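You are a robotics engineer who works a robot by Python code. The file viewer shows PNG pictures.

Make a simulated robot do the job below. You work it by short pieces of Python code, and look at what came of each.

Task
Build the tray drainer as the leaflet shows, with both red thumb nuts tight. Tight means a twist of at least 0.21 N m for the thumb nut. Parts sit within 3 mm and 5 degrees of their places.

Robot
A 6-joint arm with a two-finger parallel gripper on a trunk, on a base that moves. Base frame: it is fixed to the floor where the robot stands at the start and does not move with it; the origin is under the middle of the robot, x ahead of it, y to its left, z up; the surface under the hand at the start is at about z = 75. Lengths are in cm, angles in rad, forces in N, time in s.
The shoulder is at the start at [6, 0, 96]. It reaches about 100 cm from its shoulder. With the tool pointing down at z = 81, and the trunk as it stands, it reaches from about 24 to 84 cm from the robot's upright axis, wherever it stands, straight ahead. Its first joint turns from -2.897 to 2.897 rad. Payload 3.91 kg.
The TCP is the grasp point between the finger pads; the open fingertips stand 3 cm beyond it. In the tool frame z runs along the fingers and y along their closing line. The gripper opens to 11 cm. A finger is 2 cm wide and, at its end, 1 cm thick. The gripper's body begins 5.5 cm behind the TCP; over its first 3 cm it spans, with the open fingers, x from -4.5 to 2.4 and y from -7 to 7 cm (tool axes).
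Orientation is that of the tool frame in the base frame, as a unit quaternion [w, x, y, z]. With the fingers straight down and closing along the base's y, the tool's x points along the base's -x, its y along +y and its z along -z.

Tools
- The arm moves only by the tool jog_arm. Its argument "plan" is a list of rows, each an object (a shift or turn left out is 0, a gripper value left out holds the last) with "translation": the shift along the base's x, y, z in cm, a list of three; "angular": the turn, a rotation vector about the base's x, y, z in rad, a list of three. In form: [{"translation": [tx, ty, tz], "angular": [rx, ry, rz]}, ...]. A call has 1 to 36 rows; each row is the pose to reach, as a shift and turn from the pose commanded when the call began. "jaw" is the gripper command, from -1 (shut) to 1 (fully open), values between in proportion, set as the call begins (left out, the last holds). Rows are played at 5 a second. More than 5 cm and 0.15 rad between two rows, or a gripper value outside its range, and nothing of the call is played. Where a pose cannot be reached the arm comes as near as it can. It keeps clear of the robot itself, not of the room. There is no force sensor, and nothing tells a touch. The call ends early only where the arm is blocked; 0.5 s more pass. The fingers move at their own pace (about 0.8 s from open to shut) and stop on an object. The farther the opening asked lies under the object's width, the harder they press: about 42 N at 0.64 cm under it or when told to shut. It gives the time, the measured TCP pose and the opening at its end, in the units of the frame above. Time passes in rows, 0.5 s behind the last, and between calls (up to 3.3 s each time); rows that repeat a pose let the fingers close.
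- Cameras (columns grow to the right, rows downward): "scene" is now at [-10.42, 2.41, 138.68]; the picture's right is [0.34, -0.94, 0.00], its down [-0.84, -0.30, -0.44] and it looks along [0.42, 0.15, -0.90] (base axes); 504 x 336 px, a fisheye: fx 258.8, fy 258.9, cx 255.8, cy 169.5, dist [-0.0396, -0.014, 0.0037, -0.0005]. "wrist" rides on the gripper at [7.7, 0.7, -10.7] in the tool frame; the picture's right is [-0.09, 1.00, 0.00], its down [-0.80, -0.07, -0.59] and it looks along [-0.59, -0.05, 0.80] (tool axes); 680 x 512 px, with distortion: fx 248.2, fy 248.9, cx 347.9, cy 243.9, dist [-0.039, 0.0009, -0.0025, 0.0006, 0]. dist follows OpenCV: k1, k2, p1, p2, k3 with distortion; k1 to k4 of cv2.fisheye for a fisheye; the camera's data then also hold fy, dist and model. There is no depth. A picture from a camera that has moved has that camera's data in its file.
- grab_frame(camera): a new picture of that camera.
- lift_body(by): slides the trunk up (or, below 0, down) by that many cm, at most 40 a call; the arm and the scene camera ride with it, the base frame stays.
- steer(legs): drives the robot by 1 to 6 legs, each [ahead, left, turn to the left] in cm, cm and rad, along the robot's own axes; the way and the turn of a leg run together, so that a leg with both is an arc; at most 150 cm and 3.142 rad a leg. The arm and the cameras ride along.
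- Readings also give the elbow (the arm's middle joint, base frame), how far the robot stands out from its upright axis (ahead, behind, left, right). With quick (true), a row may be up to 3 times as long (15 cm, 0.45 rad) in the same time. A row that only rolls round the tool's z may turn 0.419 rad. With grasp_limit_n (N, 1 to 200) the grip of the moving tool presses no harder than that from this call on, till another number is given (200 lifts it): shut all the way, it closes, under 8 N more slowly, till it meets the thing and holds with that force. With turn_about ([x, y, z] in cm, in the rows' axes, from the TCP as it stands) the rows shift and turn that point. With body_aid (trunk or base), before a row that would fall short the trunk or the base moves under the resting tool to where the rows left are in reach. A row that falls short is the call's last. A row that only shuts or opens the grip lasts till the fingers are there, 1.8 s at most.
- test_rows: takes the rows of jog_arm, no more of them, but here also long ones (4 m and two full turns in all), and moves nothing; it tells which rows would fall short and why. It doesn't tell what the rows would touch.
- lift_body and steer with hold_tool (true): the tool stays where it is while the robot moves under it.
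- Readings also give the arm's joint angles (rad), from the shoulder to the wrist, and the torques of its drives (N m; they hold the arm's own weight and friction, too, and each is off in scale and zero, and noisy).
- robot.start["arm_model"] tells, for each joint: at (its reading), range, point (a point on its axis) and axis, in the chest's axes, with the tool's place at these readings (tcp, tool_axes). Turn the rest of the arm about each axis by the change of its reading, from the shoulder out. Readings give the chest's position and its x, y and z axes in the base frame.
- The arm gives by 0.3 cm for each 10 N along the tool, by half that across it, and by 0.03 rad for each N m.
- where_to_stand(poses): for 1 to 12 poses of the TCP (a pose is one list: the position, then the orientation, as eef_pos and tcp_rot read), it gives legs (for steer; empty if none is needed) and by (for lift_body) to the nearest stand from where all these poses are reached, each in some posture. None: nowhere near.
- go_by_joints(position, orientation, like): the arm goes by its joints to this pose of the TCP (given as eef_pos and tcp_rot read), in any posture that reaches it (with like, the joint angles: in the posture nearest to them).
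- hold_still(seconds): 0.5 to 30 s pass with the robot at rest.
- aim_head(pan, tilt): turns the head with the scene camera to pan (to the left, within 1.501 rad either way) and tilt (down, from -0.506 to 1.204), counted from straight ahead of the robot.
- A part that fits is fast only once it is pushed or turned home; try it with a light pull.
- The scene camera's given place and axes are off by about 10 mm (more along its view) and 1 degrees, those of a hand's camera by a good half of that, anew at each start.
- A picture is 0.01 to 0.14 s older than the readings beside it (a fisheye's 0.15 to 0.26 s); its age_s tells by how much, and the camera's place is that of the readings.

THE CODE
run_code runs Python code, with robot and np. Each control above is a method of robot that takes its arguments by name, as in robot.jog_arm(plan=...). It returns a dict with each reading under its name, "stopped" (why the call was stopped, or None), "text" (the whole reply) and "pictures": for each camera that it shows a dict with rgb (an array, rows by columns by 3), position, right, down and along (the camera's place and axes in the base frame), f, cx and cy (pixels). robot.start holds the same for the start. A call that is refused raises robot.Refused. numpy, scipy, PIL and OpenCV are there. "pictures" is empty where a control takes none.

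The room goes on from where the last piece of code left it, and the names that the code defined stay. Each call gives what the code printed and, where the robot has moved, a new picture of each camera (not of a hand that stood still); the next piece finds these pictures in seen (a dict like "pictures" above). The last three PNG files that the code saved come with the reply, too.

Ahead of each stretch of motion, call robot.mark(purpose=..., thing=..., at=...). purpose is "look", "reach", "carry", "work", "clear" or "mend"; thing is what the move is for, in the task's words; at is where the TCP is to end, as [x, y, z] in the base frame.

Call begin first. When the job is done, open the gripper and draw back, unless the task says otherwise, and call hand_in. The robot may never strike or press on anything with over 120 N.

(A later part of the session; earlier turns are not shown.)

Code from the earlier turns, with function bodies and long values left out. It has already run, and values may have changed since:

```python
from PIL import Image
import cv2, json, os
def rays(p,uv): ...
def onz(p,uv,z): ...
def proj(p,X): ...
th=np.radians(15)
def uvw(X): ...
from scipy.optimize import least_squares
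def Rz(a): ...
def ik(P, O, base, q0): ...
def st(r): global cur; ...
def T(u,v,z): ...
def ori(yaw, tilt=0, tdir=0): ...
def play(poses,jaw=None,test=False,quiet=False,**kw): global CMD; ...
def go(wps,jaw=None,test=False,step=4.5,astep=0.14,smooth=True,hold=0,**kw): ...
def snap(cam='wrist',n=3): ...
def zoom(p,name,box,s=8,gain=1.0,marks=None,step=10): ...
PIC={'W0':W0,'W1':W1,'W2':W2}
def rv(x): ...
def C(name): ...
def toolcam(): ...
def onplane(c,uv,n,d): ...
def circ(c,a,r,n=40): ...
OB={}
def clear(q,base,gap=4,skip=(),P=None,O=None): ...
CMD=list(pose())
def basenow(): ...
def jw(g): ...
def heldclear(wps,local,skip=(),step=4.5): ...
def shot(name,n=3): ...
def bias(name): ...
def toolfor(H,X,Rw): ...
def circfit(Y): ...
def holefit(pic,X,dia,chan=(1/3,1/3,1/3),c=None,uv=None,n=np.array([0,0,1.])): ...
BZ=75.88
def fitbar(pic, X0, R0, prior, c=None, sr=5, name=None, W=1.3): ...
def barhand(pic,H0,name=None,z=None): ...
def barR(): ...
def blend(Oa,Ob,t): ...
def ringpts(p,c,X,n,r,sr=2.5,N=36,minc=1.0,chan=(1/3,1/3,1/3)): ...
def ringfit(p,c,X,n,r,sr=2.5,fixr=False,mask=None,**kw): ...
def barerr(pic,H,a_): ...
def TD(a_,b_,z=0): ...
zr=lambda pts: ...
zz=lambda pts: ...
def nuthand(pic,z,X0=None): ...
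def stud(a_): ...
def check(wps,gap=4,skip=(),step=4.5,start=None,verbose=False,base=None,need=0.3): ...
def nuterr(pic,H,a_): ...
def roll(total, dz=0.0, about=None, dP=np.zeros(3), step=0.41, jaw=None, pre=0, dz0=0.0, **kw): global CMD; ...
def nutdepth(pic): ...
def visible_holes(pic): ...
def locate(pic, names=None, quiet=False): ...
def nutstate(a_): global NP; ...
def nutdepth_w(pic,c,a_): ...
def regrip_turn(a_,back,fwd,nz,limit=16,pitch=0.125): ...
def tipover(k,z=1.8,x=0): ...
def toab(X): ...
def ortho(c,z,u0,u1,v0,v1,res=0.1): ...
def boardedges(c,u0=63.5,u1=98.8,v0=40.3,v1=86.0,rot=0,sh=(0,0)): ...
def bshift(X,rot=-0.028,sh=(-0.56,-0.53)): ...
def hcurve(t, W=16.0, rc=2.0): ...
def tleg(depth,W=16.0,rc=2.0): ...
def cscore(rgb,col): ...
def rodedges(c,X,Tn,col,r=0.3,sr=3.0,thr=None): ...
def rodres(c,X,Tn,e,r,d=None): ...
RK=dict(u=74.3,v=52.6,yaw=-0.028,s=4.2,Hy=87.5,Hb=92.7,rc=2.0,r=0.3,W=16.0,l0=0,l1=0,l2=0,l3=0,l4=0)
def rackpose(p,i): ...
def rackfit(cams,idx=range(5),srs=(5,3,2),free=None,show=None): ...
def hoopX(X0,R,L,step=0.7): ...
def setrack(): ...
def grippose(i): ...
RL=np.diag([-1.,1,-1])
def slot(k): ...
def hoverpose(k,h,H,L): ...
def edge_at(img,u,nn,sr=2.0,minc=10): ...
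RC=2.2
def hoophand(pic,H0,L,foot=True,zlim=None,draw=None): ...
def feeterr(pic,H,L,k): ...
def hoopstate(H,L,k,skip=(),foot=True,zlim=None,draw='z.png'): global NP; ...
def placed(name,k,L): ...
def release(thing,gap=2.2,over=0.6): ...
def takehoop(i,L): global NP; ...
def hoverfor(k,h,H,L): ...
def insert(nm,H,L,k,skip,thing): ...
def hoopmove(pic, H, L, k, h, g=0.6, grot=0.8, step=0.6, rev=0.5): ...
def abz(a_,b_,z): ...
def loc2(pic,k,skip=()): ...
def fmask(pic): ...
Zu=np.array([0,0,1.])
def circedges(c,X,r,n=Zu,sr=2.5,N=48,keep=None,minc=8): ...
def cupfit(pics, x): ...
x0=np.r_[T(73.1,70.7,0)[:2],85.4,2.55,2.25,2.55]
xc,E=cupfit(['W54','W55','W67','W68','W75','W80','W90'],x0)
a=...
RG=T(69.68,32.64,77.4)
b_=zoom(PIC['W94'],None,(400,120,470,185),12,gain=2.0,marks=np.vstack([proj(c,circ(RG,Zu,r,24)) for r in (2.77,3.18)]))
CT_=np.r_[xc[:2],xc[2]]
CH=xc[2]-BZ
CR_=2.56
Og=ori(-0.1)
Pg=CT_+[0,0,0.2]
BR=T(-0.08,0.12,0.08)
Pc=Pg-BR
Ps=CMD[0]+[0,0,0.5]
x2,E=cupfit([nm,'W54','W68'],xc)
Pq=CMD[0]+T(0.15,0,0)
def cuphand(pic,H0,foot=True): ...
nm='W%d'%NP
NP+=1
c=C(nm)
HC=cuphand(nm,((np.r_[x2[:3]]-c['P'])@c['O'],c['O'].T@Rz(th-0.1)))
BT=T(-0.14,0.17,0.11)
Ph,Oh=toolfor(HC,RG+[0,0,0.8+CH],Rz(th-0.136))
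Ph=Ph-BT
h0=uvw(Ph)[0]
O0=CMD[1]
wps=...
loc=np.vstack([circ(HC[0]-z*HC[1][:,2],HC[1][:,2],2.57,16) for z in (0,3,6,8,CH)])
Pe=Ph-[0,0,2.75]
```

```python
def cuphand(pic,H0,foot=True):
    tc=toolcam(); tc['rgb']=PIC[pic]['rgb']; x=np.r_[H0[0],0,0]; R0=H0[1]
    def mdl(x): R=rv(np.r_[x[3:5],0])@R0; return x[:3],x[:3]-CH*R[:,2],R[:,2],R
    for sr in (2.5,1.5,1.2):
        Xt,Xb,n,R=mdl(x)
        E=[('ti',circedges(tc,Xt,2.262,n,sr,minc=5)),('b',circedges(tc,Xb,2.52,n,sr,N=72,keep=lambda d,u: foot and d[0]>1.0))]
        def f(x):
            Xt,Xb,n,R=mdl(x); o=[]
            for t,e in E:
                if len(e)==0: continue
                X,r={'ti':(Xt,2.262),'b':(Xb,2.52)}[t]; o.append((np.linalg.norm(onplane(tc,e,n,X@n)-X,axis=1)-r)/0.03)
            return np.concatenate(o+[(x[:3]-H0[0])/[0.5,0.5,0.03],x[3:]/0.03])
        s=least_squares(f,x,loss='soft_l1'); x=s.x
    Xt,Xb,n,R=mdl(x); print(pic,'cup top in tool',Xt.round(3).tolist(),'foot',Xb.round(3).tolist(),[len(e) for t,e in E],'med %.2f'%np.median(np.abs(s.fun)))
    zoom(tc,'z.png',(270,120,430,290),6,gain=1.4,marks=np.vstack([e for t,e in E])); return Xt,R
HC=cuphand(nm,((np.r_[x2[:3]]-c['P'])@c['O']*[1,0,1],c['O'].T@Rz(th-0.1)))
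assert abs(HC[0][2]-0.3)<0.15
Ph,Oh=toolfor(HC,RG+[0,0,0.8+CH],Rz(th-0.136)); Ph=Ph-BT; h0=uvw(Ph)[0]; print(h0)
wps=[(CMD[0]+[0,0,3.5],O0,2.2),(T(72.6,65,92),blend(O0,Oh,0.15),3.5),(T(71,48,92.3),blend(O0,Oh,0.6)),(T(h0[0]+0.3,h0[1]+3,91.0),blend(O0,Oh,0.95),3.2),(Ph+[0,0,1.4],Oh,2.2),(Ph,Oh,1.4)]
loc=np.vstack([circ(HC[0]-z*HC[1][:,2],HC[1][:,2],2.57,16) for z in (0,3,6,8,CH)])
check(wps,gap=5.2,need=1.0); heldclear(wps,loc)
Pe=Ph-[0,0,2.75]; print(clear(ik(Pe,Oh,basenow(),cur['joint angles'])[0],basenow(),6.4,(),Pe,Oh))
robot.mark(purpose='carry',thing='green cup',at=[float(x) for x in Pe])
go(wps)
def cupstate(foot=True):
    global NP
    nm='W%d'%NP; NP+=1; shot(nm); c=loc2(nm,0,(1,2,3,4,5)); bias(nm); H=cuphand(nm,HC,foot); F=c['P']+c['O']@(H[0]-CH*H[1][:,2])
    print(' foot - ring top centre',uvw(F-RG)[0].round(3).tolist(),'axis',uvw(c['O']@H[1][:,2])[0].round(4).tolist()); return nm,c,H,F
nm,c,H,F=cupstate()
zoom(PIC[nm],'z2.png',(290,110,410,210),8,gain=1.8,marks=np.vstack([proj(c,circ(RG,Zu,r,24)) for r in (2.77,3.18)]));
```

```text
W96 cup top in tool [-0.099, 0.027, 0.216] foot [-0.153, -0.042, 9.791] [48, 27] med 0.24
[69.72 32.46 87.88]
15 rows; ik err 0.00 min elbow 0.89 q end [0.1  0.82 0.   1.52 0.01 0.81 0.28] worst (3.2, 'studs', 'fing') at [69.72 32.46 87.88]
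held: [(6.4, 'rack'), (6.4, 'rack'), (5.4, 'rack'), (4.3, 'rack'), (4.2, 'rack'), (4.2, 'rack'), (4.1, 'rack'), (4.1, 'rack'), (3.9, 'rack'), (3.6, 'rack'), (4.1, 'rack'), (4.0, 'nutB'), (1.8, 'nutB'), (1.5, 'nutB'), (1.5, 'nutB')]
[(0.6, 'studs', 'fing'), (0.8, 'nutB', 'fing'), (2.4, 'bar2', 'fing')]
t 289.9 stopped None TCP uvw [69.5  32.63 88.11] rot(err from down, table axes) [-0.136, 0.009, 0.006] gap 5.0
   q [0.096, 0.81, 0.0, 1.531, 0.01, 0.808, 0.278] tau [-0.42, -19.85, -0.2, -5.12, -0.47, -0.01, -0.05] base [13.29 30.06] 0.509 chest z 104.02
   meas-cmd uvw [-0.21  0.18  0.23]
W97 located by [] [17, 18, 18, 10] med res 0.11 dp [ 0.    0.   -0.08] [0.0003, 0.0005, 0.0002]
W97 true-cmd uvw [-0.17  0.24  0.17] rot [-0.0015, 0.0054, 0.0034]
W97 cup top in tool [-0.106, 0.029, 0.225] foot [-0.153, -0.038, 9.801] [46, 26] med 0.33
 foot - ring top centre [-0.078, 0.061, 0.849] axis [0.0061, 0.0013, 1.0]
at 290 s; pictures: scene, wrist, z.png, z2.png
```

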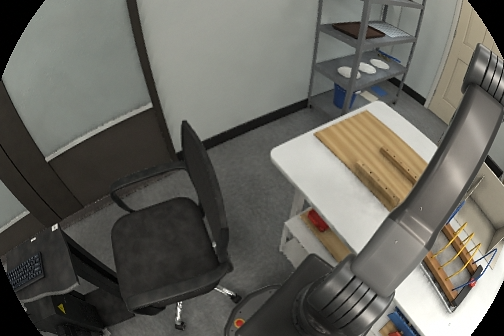

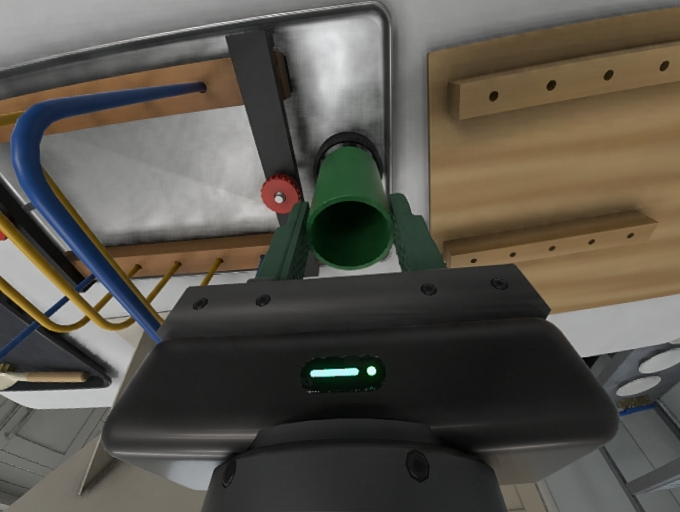

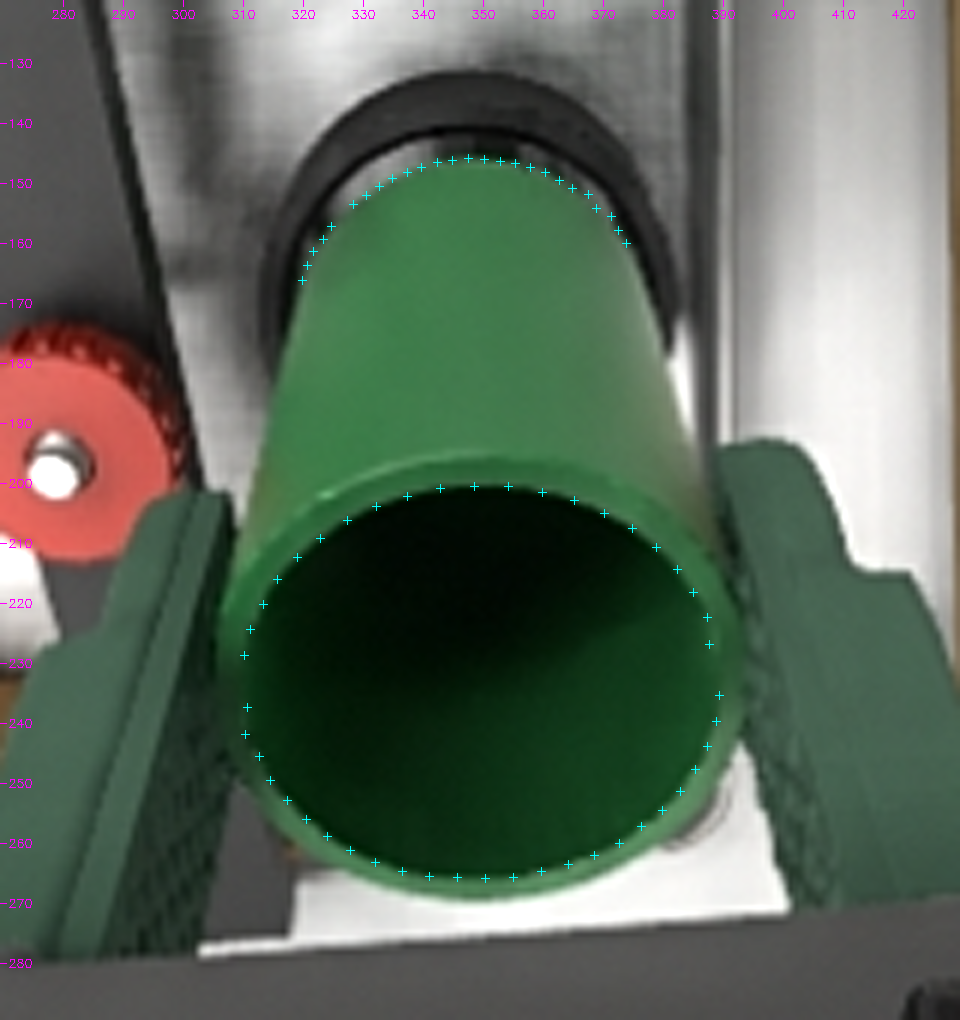

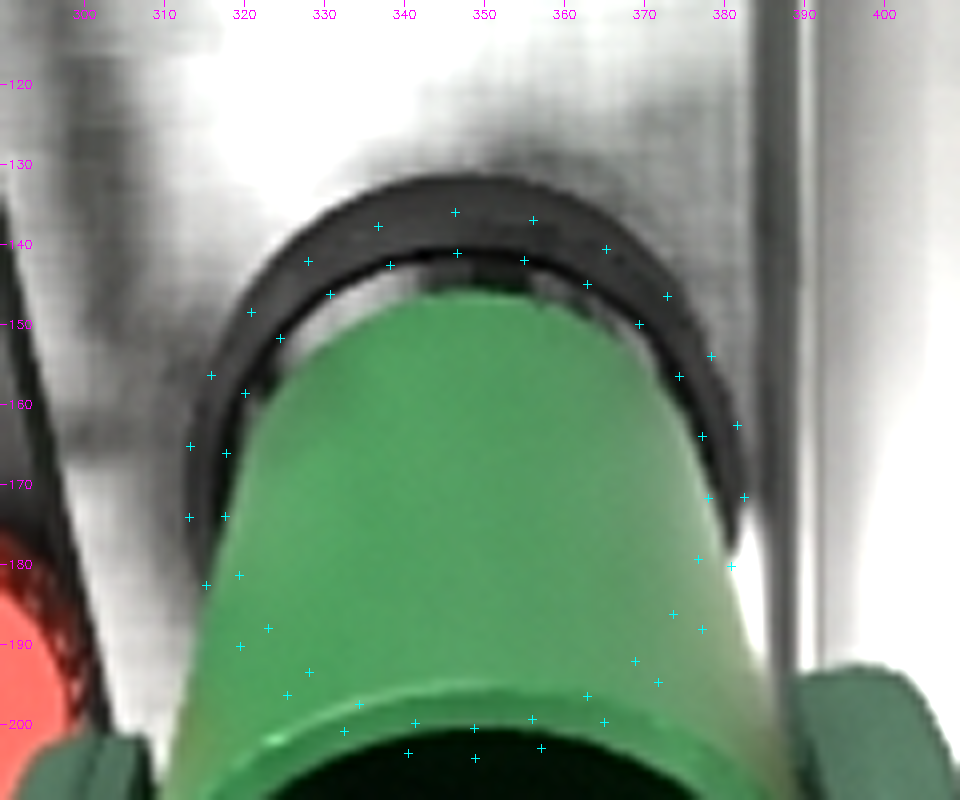

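```python
d=RG-F; d[:2]*=0.6; d[2]=75.48-0.25-F[2]
go([(CMD[0]+d,CMD[1],0.7)])
nm,c,H,F=cupstate(foot=False); print('foot z',F[2])
zoom(PIC[nm],'z2.png',(250,110,450,290),5,gain=1.6);
```

```text
t 291.4 stopped None TCP uvw [69.54 32.53 85.15] rot(err from down, table axes) [-0.136, 0.009, 0.008] gap 5.0
   q [0.098, 0.866, 0.0, 1.536, 0.014, 0.745, 0.274] tau [-0.7, -18.6, -0.24, -3.45, -0.36, 0.13, -0.04] base [13.29 30.06] 0.509 chest z 104.03
   meas-cmd uvw [-0.23  0.11  0.29]
W98 located by [] [17, 22, 14, 10] med res 0.12 dp [-0.02  0.07 -0.01] [0.0002, 0.0004, -0.0004]
W98 true-cmd uvw [-0.18  0.19  0.32] rot [-0.0004, 0.0045, 0.0035]
W98 cup top in tool [-0.09, 0.034, 0.205] foot [-0.083, -0.051, 9.781] [46, 0] med 0.30
 foot - ring top centre [-0.103, -0.018, -1.995] axis [0.0109, 0.0011, 0.9999]
foot z 75.40462752908002
at 291 s; pictures: scene, wrist, z.png, z2.png
```

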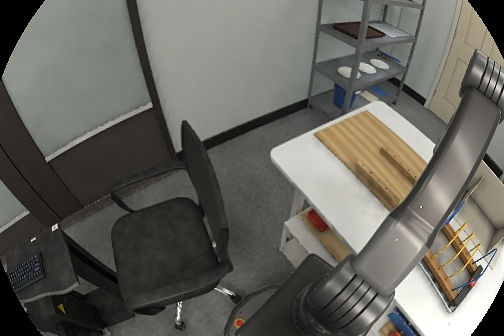

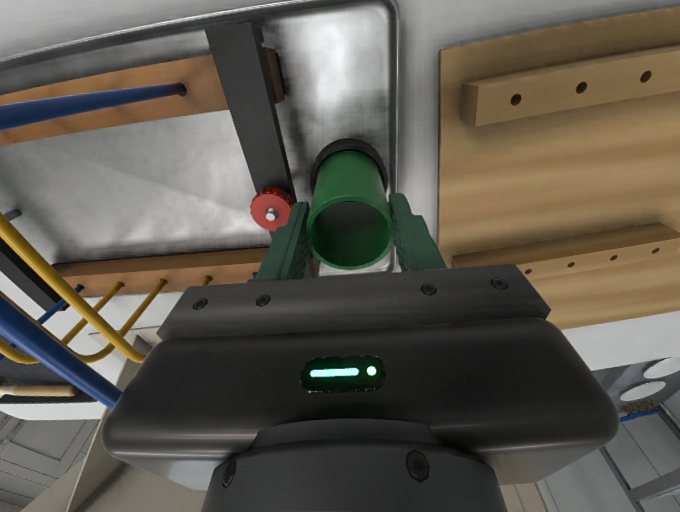

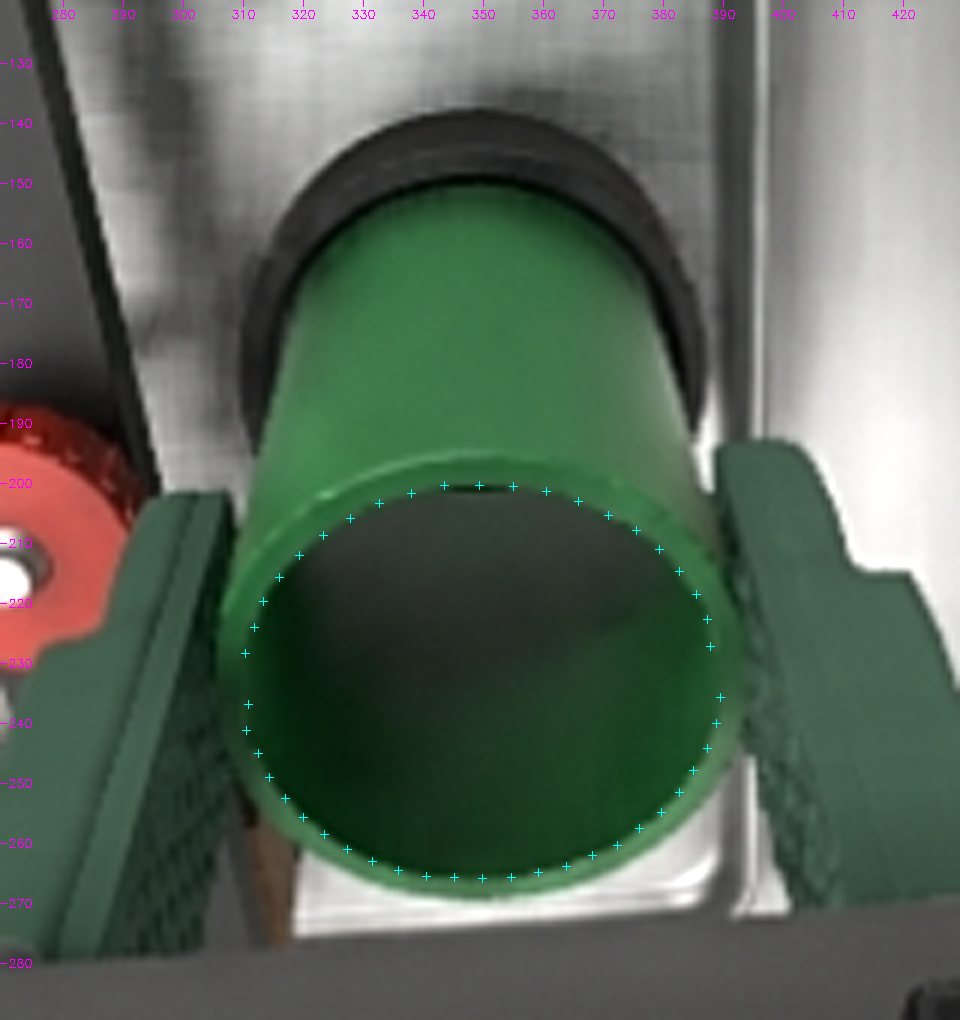

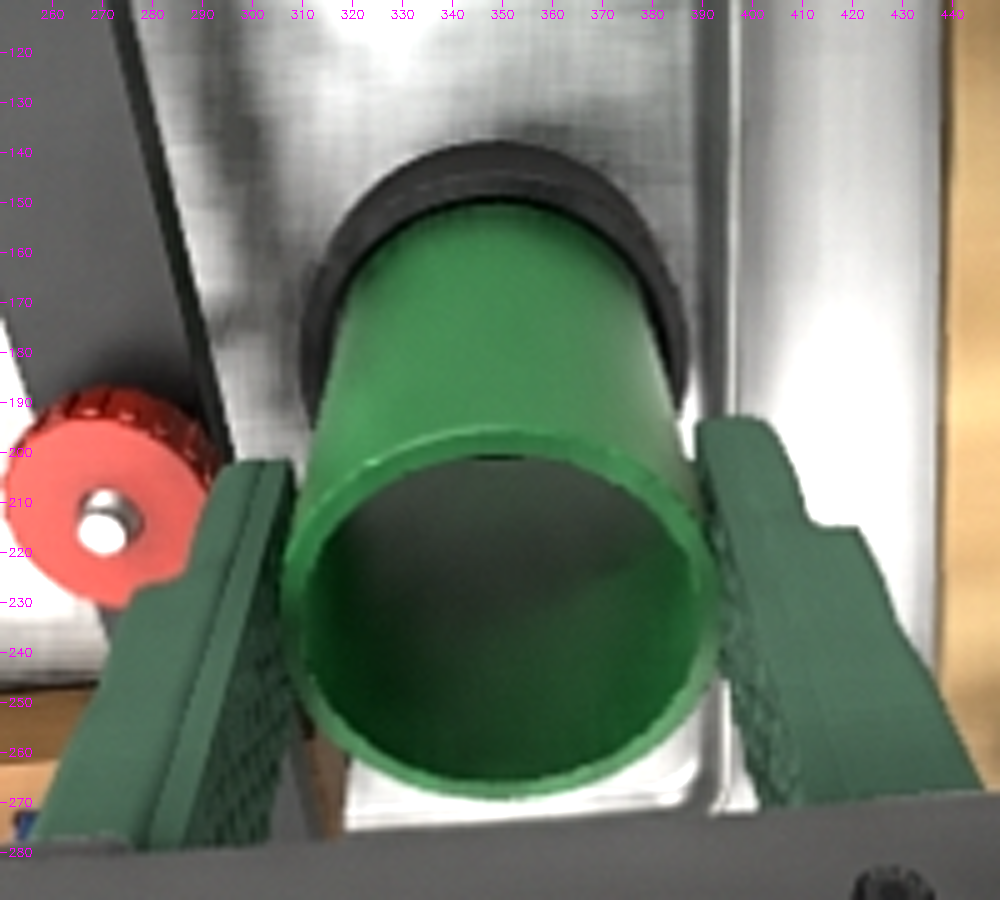

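```python
OB['cup']=(np.vstack([circ(np.r_[RG[:2],z],Zu,CR_,24) for z in (78,81,83.5,85.0)]),0.0)
Ps=CMD[0]+[0,0,0.15]; O0=CMD[1]; Pf=T(57,34,106); Of=ori(-0.3)
wps=[(Ps+[0,0,4.6],O0,2.8),(T(66.5,34,97),blend(O0,Of,0.3),4),(Pf,Of,4)]
check(wps,gap=6.4,skip=('cup',),start=[Ps,O0],need=0.5)
robot.mark(purpose='clear',thing='green cup',at=[float(x) for x in Pf])
play([(Ps,O0)]*4,jaw=jw(6.4),grasp_limit_n=200); assert cur['finger_gap']>6.0
go(wps)
nm='W%d'%NP; NP+=1; shot(nm,5); c=loc2(nm,0,(1,2,3,4,5))
zoom(PIC[nm],'z.png',(130,70,430,290),5,gain=1.3,step=50);
S12=snap('scene',5); zoom(S12,'z2.png',(380,170,504,320),7);
```

```text
8 rows; ik err 0.00 min elbow 1.51 q end [ 0.01  0.28  0.    1.74 -0.    1.12  0.54] worst (1.6, 'studs', 'fing') at [69.77 32.42 86.42]
t 292.3 stopped None TCP uvw [69.64 32.82 85.17] rot(err from down, table axes) [-0.136, 0.007, 0.007] gap 6.4
   q [0.096, 0.866, 0.0, 1.538, 0.01, 0.744, 0.278] tau [-0.25, -21.08, 0.12, -4.21, -0.36, 0.12, -0.05] base [13.29 30.06] 0.509 chest z 104.02
   meas-cmd uvw [-0.13  0.4   0.16]
t 294.5 stopped None TCP uvw [ 56.75  34.03 105.92] rot(err from down, table axes) [-0.294, -0.003, 0.003] gap 6.4
   q [0.003, 0.272, 0.0, 1.751, 0.002, 1.114, 0.536] tau [-0.06, -9.35, 0.01, -7.09, -0.55, 0.16, -0.12] base [13.3  30.06] 0.509 chest z 104.08
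   meas-cmd uvw [-0.25  0.03 -0.08]
W99 located by [] [18, 4, 24, 4] med res 0.15 dp [-0.02  0.05  0.01] [0.0002, -0.0001, 0.0005]
at 295 s; pictures: scene, wrist, z.png, z2.png
```

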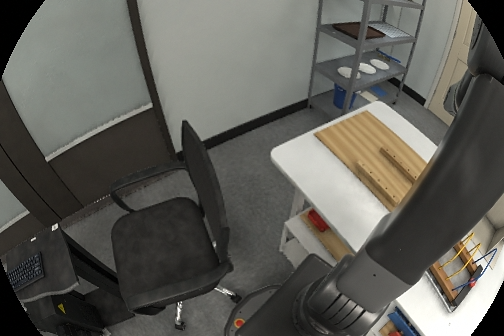

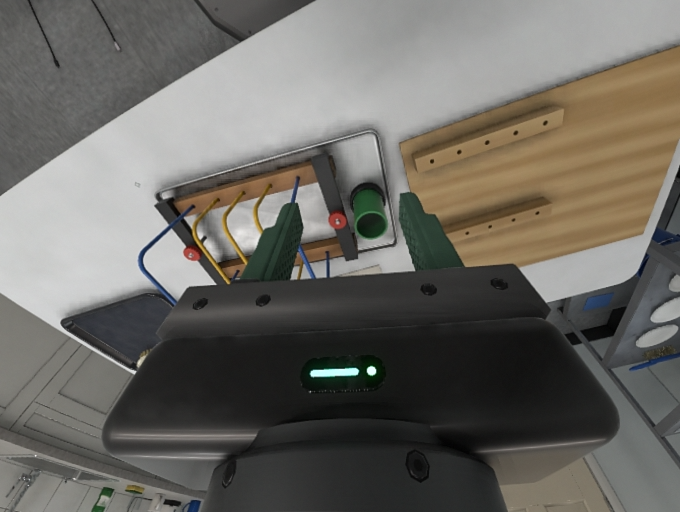

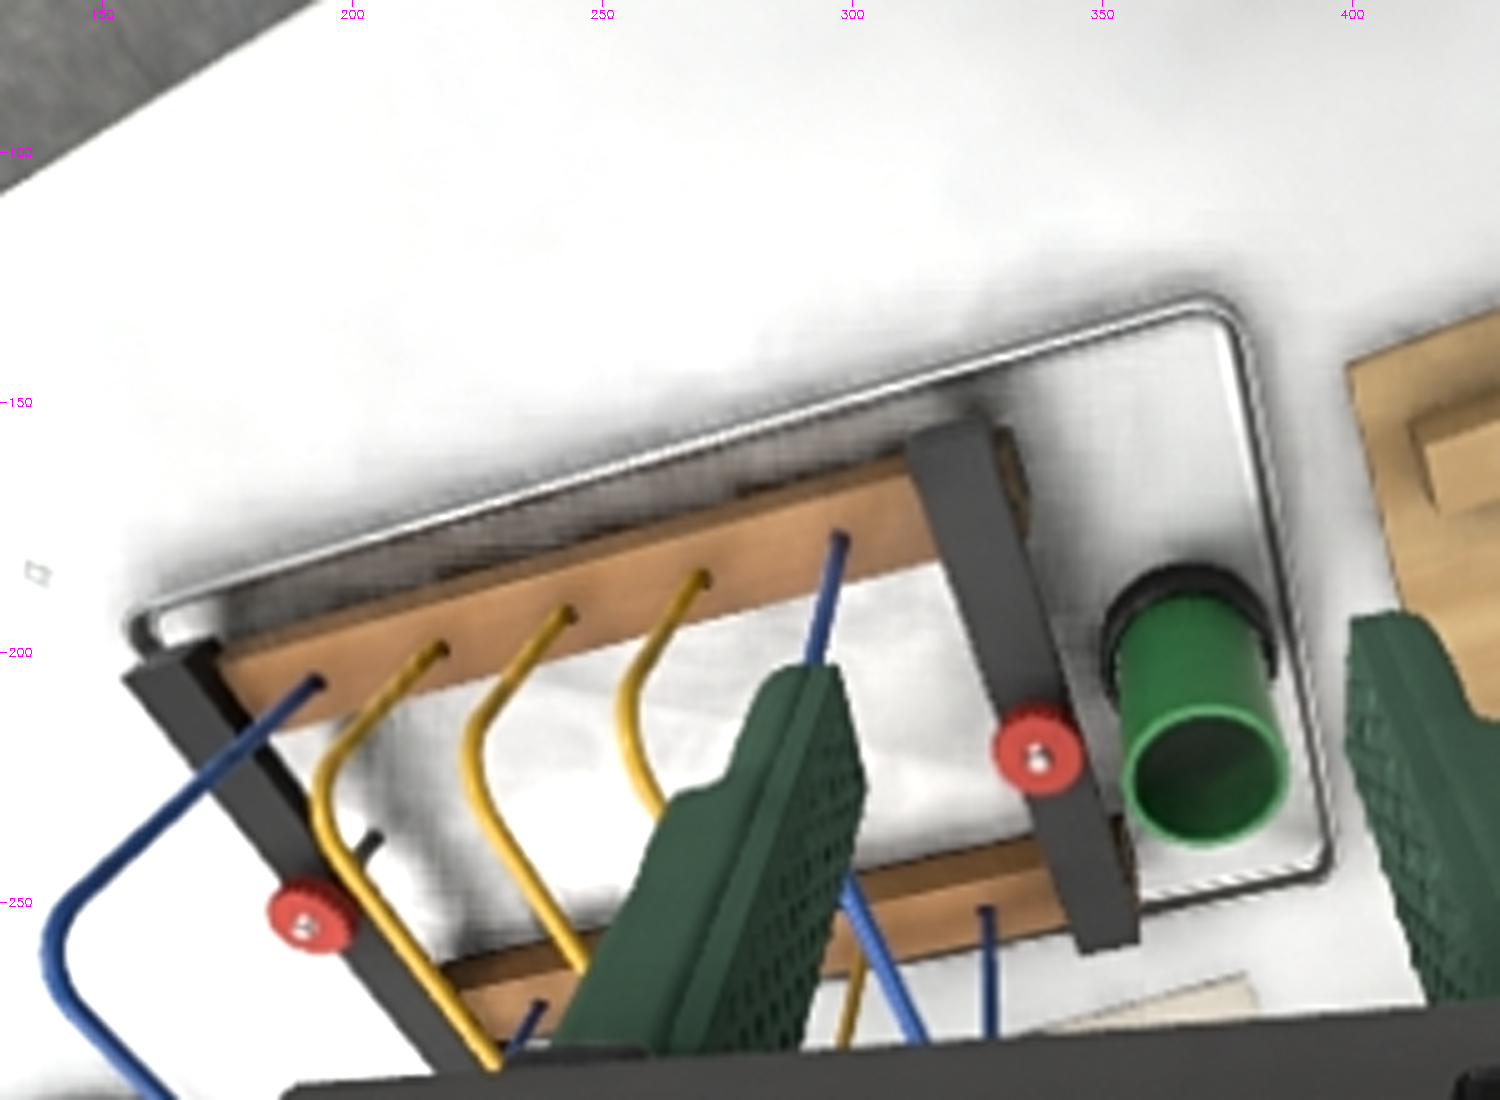

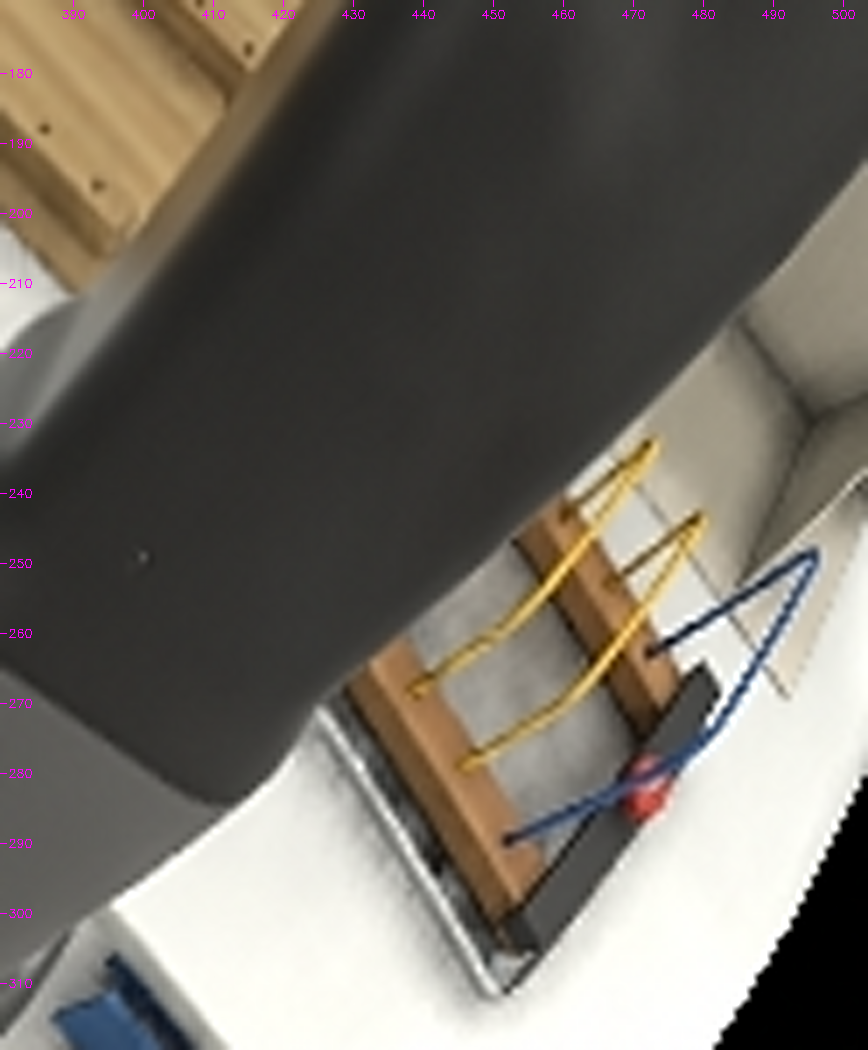

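```python
def placedfit(k,L,col,pics):
    X,R,_=slot(k); ts=np.arange(-tleg(L-3,rc=RC),tleg(L-3,rc=RC),0.5); Lc,Tc=hcurve(ts,rc=RC); x=np.zeros(4)
    def cv(x):
        Rl=R@rv(np.array([x[0],0,0])); f=X+[0,0,-2.42]+R@x[1:4]; return f+(Lc+[0,0,L])@Rl.T,Tc@Rl.T
    best=None
    for l0 in (-0.04,0,0.04):
        x=np.r_[l0,0,0,0]
        for sr in (5,3,2):
            E=[(C(p),rodedges(C(p),*cv(x),col,0.28,sr)) for p in pics]; E=[(c,e,rays(c,e[:,2:])) for c,e in E if len(e)]
            s=least_squares(lambda x: np.concatenate([rodres(c,*cv(x),e,0.275,d)/0.5 for c,e,d in E]+[x[1:]/[0.1,0.1,0.5]]),x,loss='cauchy'); x=s.x
        sc=(np.abs(s.fun)<1.2).sum()
        if best is None or sc>best[0]: best=(sc,x.copy(),len(s.fun))
    print('slot',k,col,'lean %.1f deg'%np.degrees(best[1][0]),'foot offset (b,a,z)',best[1][1:].round(2).tolist(),best[0],'/',best[2])
for k,L,col,pics in [(1,17,'B',['W92','W94','W99']),(2,12,'Y',['W87','W89','W92','W94','W99']),(3,12,'Y',['W87','W89','W92','W94','W99']),(4,12,'Y',['W87','W89','W92','W94','W99']),(5,17,'B',['W97','W98','W99'])]: placedfit(k,L,col,pics)
c=C('W99'); e=circedges(c,np.r_[RG[:2],75.42+CH],2.262,sr=2.5); Xc,r_,_=circfit(onz(c,e,75.42+CH)); print('cup rim centre - ring',uvw(Xc-RG)[0],r_)
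Image.fromarray(cv2.resize(np.rot90(PIC['W2']['rgb'][0:290,60:640],0).copy(),None,fx=2.6,fy=2.6,interpolation=cv2.INTER_CUBIC)).save('z.png')
Image.fromarray(cv2.resize(PIC['W3']['rgb'][0:330,300:680].copy(),None,fx=3.4,fy=3.4,interpolation=cv2.INTER_CUBIC)).save('z2.png')
```

```text
slot 1 B lean 3.1 deg foot offset (b,a,z) [0.06, 0.02, 0.06] 358 / 374
slot 2 Y lean -0.1 deg foot offset (b,a,z) [-0.03, -0.04, -0.02] 352 / 485
slot 3 Y lean 0.1 deg foot offset (b,a,z) [-0.02, 0.08, -0.02] 385 / 502
slot 4 Y lean -0.5 deg foot offset (b,a,z) [-0.05, -0.11, 0.02] 341 / 394
slot 5 B lean -3.9 deg foot offset (b,a,z) [-0.01, -0.0, -0.24] 103 / 113
cup rim centre - ring [0.03 0.08 7.6 ] 2.324088777110626
at 295 s; pictures: z.png, z2.png
```

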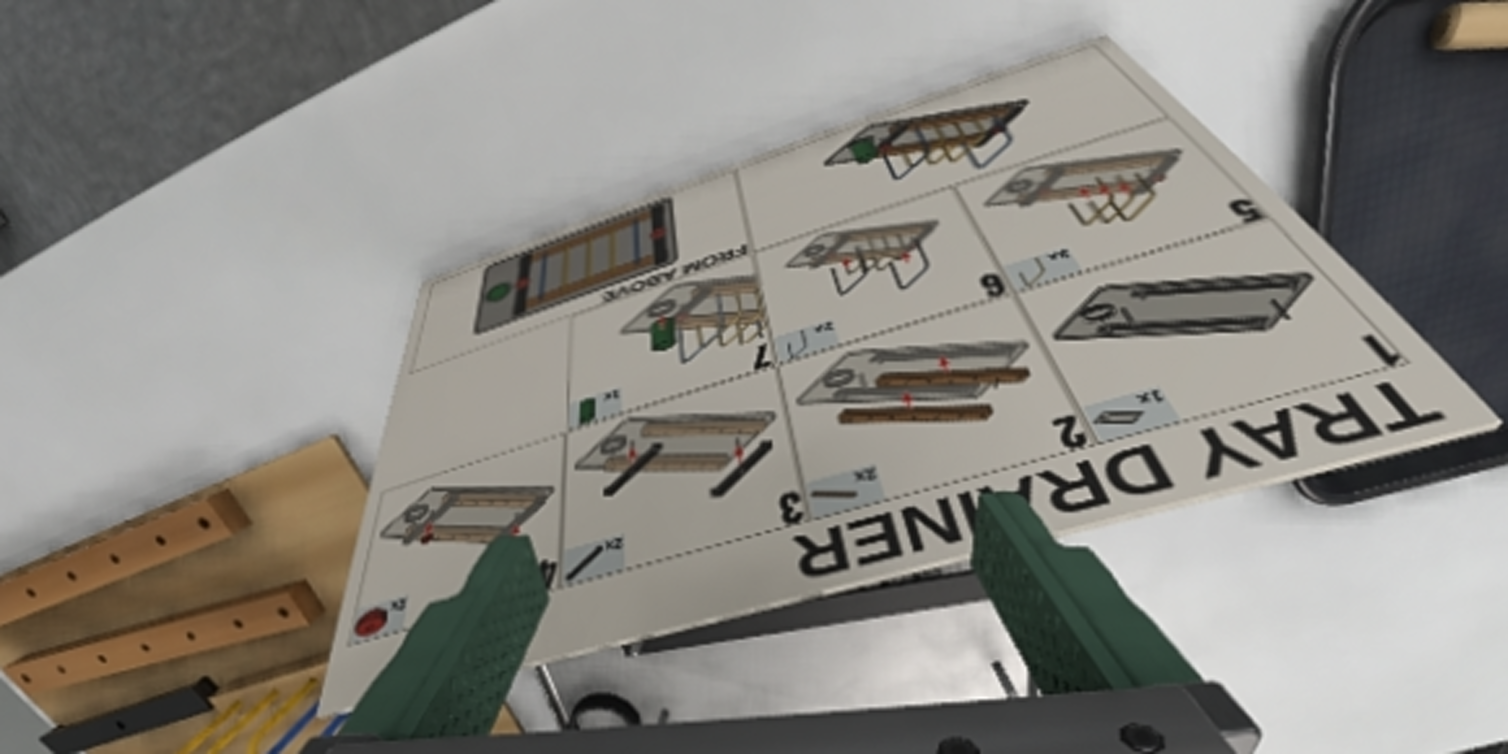

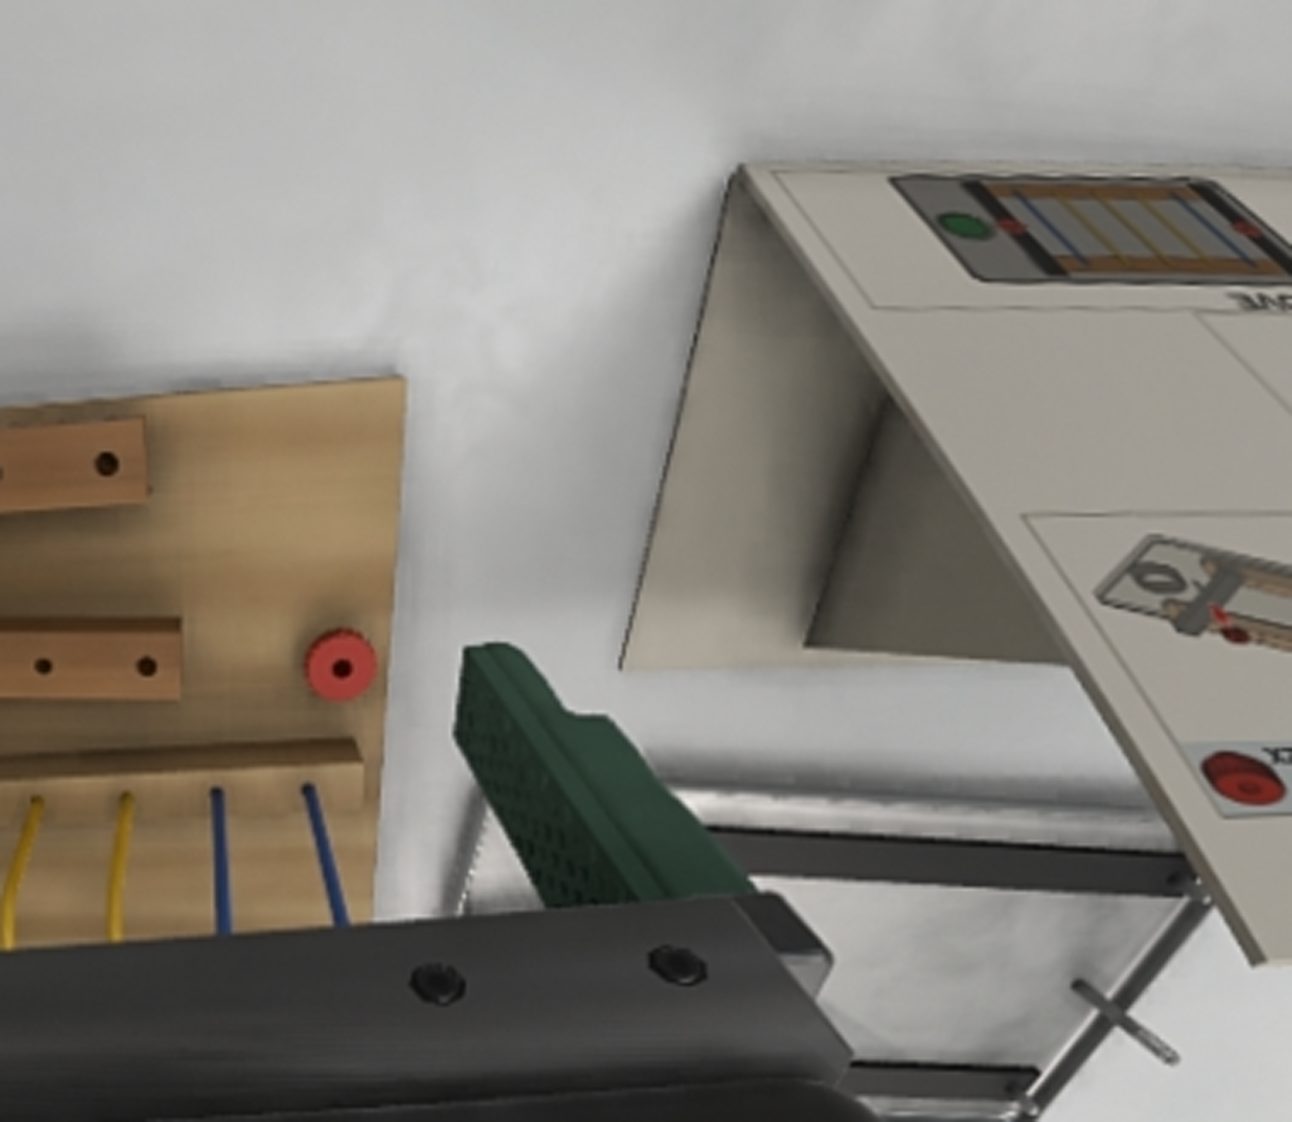

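```python
RKnow=dict(RK)
for sel in (['W1','W3','W8','W19','W32','W35'],['W3','W32','W36'],['W1','W3']):
    RK.update(u=75.1,v=53.0,yaw=-0.005,l0=0,l1=0,l2=0,l3=0,l4=0)
    E=rackfit({k:C(k) for k in sel},free=['u','v','yaw','Hy','Hb','r','l0','l1','l2','l3','l4']); print()
RKpre=dict(RK); RK.update(RKnow)
zoom(PIC['W3'],'z.png',(180,150,460,330),5,gain=1.3,marks=np.vstack([e[:,2:] for k,i,e,d in E if k=='W3']),step=50);
```

```text
{'u': (75.204, 0.015), 'v': (52.924, 0.02), 'yaw': (-0.017, 0.001), 'Hy': (87.634, 0.122), 'Hb': (92.897, 0.024), 'r': (0.27, 0.005), 'l0': (-0.002, 0.002), 'l1': (-0.004, 0.002), 'l2': (-0.007, 0.004), 'l3': (-0.007, 0.004), 'l4': (-0.004, 0.005)}
[('W1', 'B1', 28, 0.2), ('W1', 'B2', 21, 0.21), ('W1', 'Y1', 5, 0.2), ('W1', 'Y2', 12, 0.29), ('W1', 'Y3', 35, 0.44), ('W3', 'B1', 18, 0.17), ('W3', 'B2', 14, 0.16), ('W3', 'Y1', 36, 0.15), ('W3', 'Y2', 36, 0.13), ('W3', 'Y3', 36, 0.09), ('W32', 'B1', 80, 0.2), ('W32', 'B2', 44, 0.14), ('W32', 'Y1', 24, 0.12), ('W32', 'Y2', 4, 0.22), ('W35', 'B1', 46, 0.5), ('W35', 'B2', 26, 0.54), ('W35', 'Y1', 8, 0.44)]

{'u': (75.229, 0.006), 'v': (52.972, 0.019), 'yaw': (-0.012, 0.001), 'Hy': (87.93, 0.032), 'Hb': (92.896, 0.018), 'r': (0.267, 0.003), 'l0': (0.001, 0.002), 'l1': (0.001, 0.002), 'l2': (0.006, 0.003), 'l3': (0.008, 0.004), 'l4': (0.011, 0.004)}
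[('W3', 'B1', 13, 0.35), ('W3', 'B2', 15, 0.15), ('W3', 'Y1', 34, 0.13), ('W3', 'Y2', 34, 0.09), ('W3', 'Y3', 34, 0.09), ('W32', 'B1', 79, 0.18), ('W32', 'B2', 44, 0.06), ('W32', 'Y1', 22, 0.19), ('W32', 'Y2', 2, 0.1), ('W36', 'B1', 51, 0.47), ('W36', 'B2', 43, 0.18), ('W36', 'Y1', 23, 0.07), ('W36', 'Y2', 10, 0.07), ('W36', 'Y3', 10, 0.05)]

{'u': (75.174, 0.032), 'v': (52.96, 0.034), 'yaw': (-0.015, 0.002), 'Hy': (87.703, 0.119), 'Hb': (92.96, 0.163), 'r': (0.267, 0.007), 'l0': (0.002, 0.004), 'l1': (0.0, 0.004), 'l2': (-0.001, 0.005), 'l3': (-0.0, 0.005), 'l4': (0.001, 0.005)}
[('W1', 'B1', 29, 0.18), ('W1', 'B2', 20, 0.33), ('W1', 'Y1', 6, 0.17), ('W1', 'Y2', 13, 0.29), ('W1', 'Y3', 38, 0.43), ('W3', 'B1', 15, 0.13), ('W3', 'B2', 15, 0.12), ('W3', 'Y1', 34, 0.1), ('W3', 'Y2', 35, 0.13), ('W3', 'Y3', 36, 0.08)]
at 295 s; pictures: z.png
```

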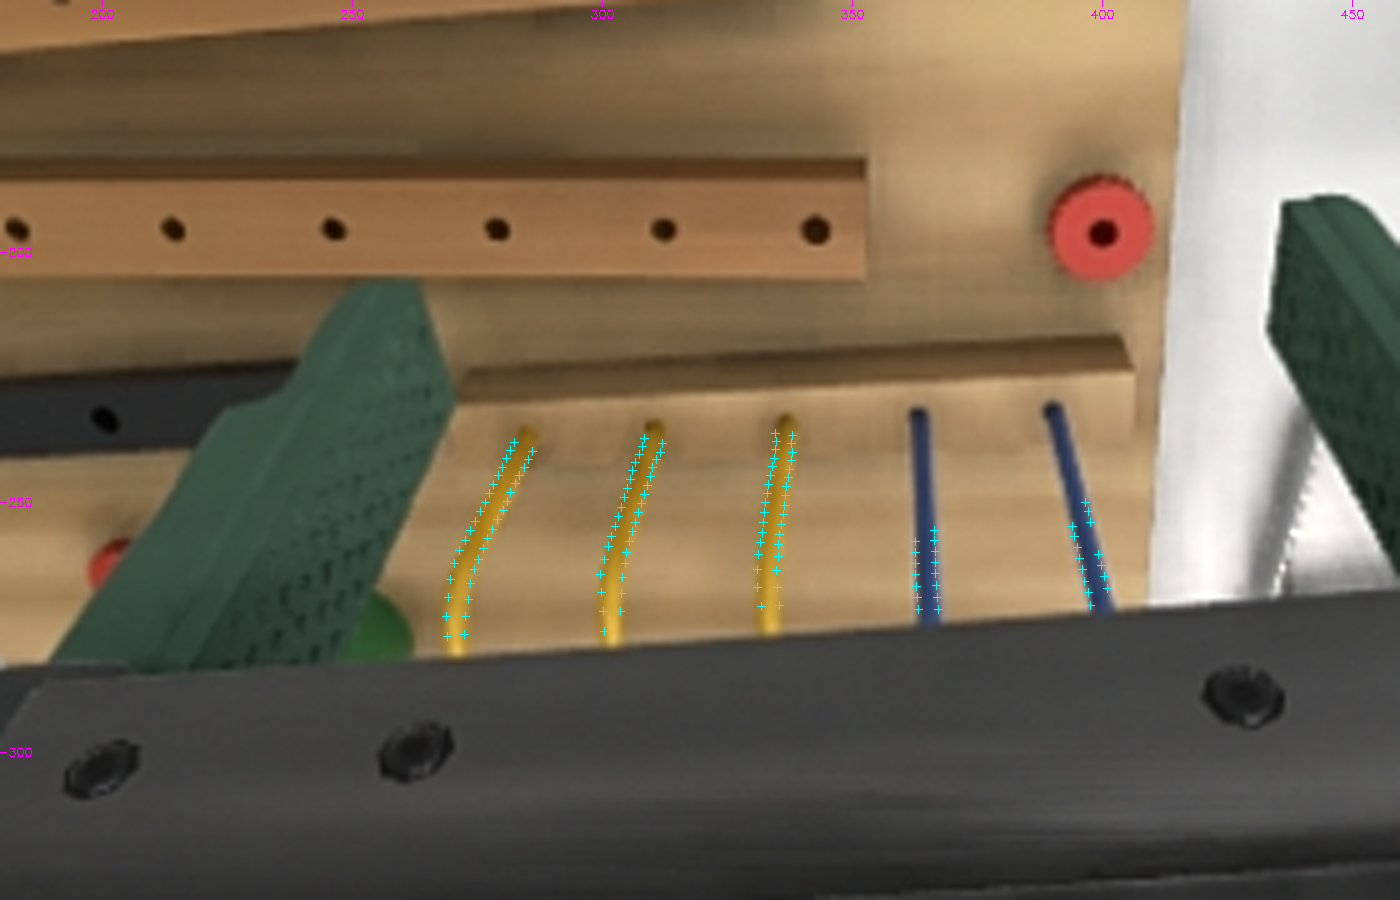

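```python
def leanOB(name,k,L,l):
    X,R,_=slot(k); Rl=R@rv(np.array([l,0,0])); OB[name]=(hoopX(X+[0,0,-2.42]+Rl@[0,0,L],Rl,L-2.4),0.3)
leanOB('P1',1,17,0.054); leanOB('P5',5,17,-0.066)
def cagepose(k):
    X,R,_=slot(k); return toolfor((np.array([-1.2,0.02,1.4]),RL),X+[0,0,17-2.42],R)
Pg,Og=cagepose(5); BT=T(-0.14,0.18,0.11); Pc=Pg-BT; O0=CMD[1]
wps=[(Pc+TD(2.2,-2,6.5),blend(O0,Og,0.85),4),(Pc+TD(0.45,0,3.3),Og,2.6),(Pc,Og,2.2)]
check(wps,gap=4.8,need=0.6)
robot.mark(purpose='mend',thing='left blue hoop',at=[float(x) for x in Pg])
go(wps,jaw=jw(4.8))
def cagestate(k):
    global NP
    nm='W%d'%NP; NP+=1; shot(nm); c=loc2(nm,0,(1,2,3,4,5)); bias(nm); er=(c['P']-cagepose(k)[0])@slot(k)[1]; print('tool err (b,a,z)',er.round(3).tolist())
    for k_ in (1,5):
        try: placedfit(k_,17,'B',[nm])
        except Exception as e: print(k_,'no fit')
    return nm,er
nm,er=cagestate(5)
zoom(PIC[nm],'z.png',(270,60,440,290),4,gain=1.2);
```

```text
8 rows; ik err 0.00 min elbow 1.53 q end [ 0.3   0.68  0.    1.55 -0.    0.92  0.09] worst (0.8, 'P5', 'fing') at [67.27 22.66 95.31]
t 296.5 stopped None TCP uvw [67.01 22.76 94.46] rot(err from down, table axes) [-0.134, 0.002, 0.0] gap 4.79
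   q [0.291, 0.665, 0.0, 1.562, 0.002, 0.913, 0.086] tau [-1.4, -17.96, -0.08, -5.4, -0.53, 0.14, -0.06] base [13.29 30.06] 0.509 chest z 103.99
   meas-cmd uvw [-0.25  0.15  0.09]
W100 located by [] [18, 11, 24, 11] med res 0.14 dp [ 0.02  0.05 -0.01] [0.0006, 0.0002, 0.0005]
W100 true-cmd uvw [-0.23  0.2   0.12] rot [0.0018, 0.0014, 0.0037]
tool err (b,a,z) [-0.087, 0.01, 0.013]
slot 1 B lean 3.2 deg foot offset (b,a,z) [0.04, 0.02, 0.1] 137 / 140
slot 5 B lean -4.5 deg foot offset (b,a,z) [0.03, -0.06, 0.37] 87 / 89
at 297 s; pictures: scene, wrist, z.png
```

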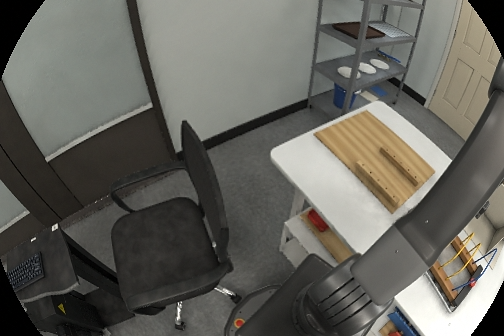

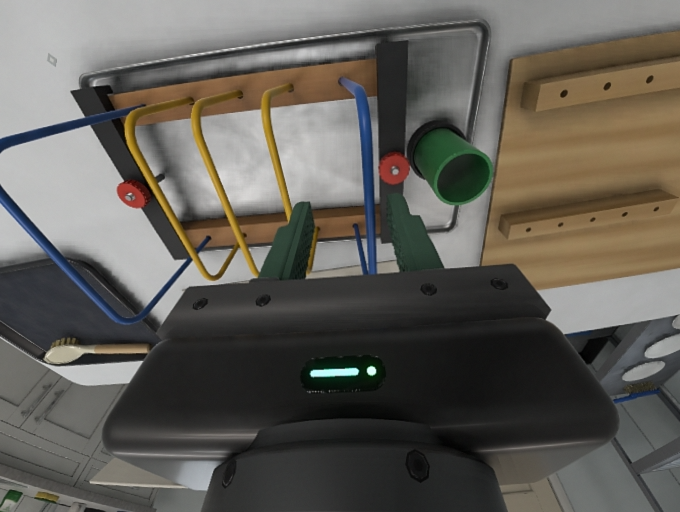

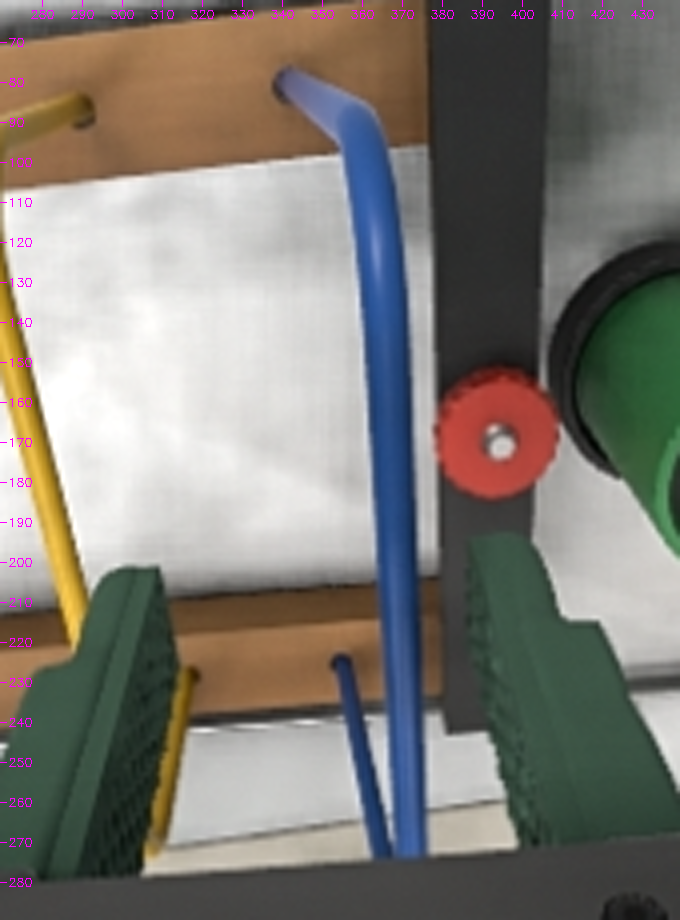

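```python
robot.mark(purpose='mend',thing='left blue hoop',at=[float(x) for x in Pg])
play([tuple(CMD)]*4,jaw=jw(0.98),grasp_limit_n=5)
nm,er=cagestate(5); c=C(nm); X,R,_=slot(5)
H0=((X+[0,0,17-2.42]-c['P'])@c['O'],c['O'].T@R); Hn=hoophand(nm,H0,17.0,foot=False,zlim=14,draw='z.png'); feeterr(nm,Hn,17.0,5);
```

```text
t 300.3 stopped None TCP uvw [66.99 22.79 94.61] rot(err from down, table axes) [-0.134, 0.004, 0.001] gap 1.01
   q [0.293, 0.665, 0.0, 1.56, 0.003, 0.916, 0.086] tau [-0.34, -17.95, -0.12, -5.49, -0.48, 0.11, -0.07] base [13.29 30.06] 0.509 chest z 103.99
   meas-cmd uvw [-0.27  0.17  0.24]
W101 located by [] [18, 12, 24, 10] med res 0.14 dp [-0.01  0.07 -0.  ] [0.0007, 0.0004, 0.0009]
W101 true-cmd uvw [-0.18  0.21  0.19] rot [0.0021, 0.005, 0.0041]
tool err (b,a,z) [-0.042, 0.02, 0.076]
slot 1 B lean 3.2 deg foot offset (b,a,z) [0.06, 0.01, 0.11] 135 / 140
slot 5 B lean -0.6 deg foot offset (b,a,z) [0.13, -0.19, 0.58] 66 / 80
W101 hoop in tool [-1.253, -0.044, 1.469] rot [0.0032, -0.0018, 0.004] r 0.290 feet [6.716, -0.066, 18.484] [-9.284, -0.13, 18.454] n 103 0 med res 0.09
  near foot (b,a,z) [-0.107, -0.068, -2.387] far foot [-0.0, -0.066, -2.452] hoop rot err [-0.0018, 0.0034, 0.0001]
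at 300 s; pictures: scene, wrist, z.png
```

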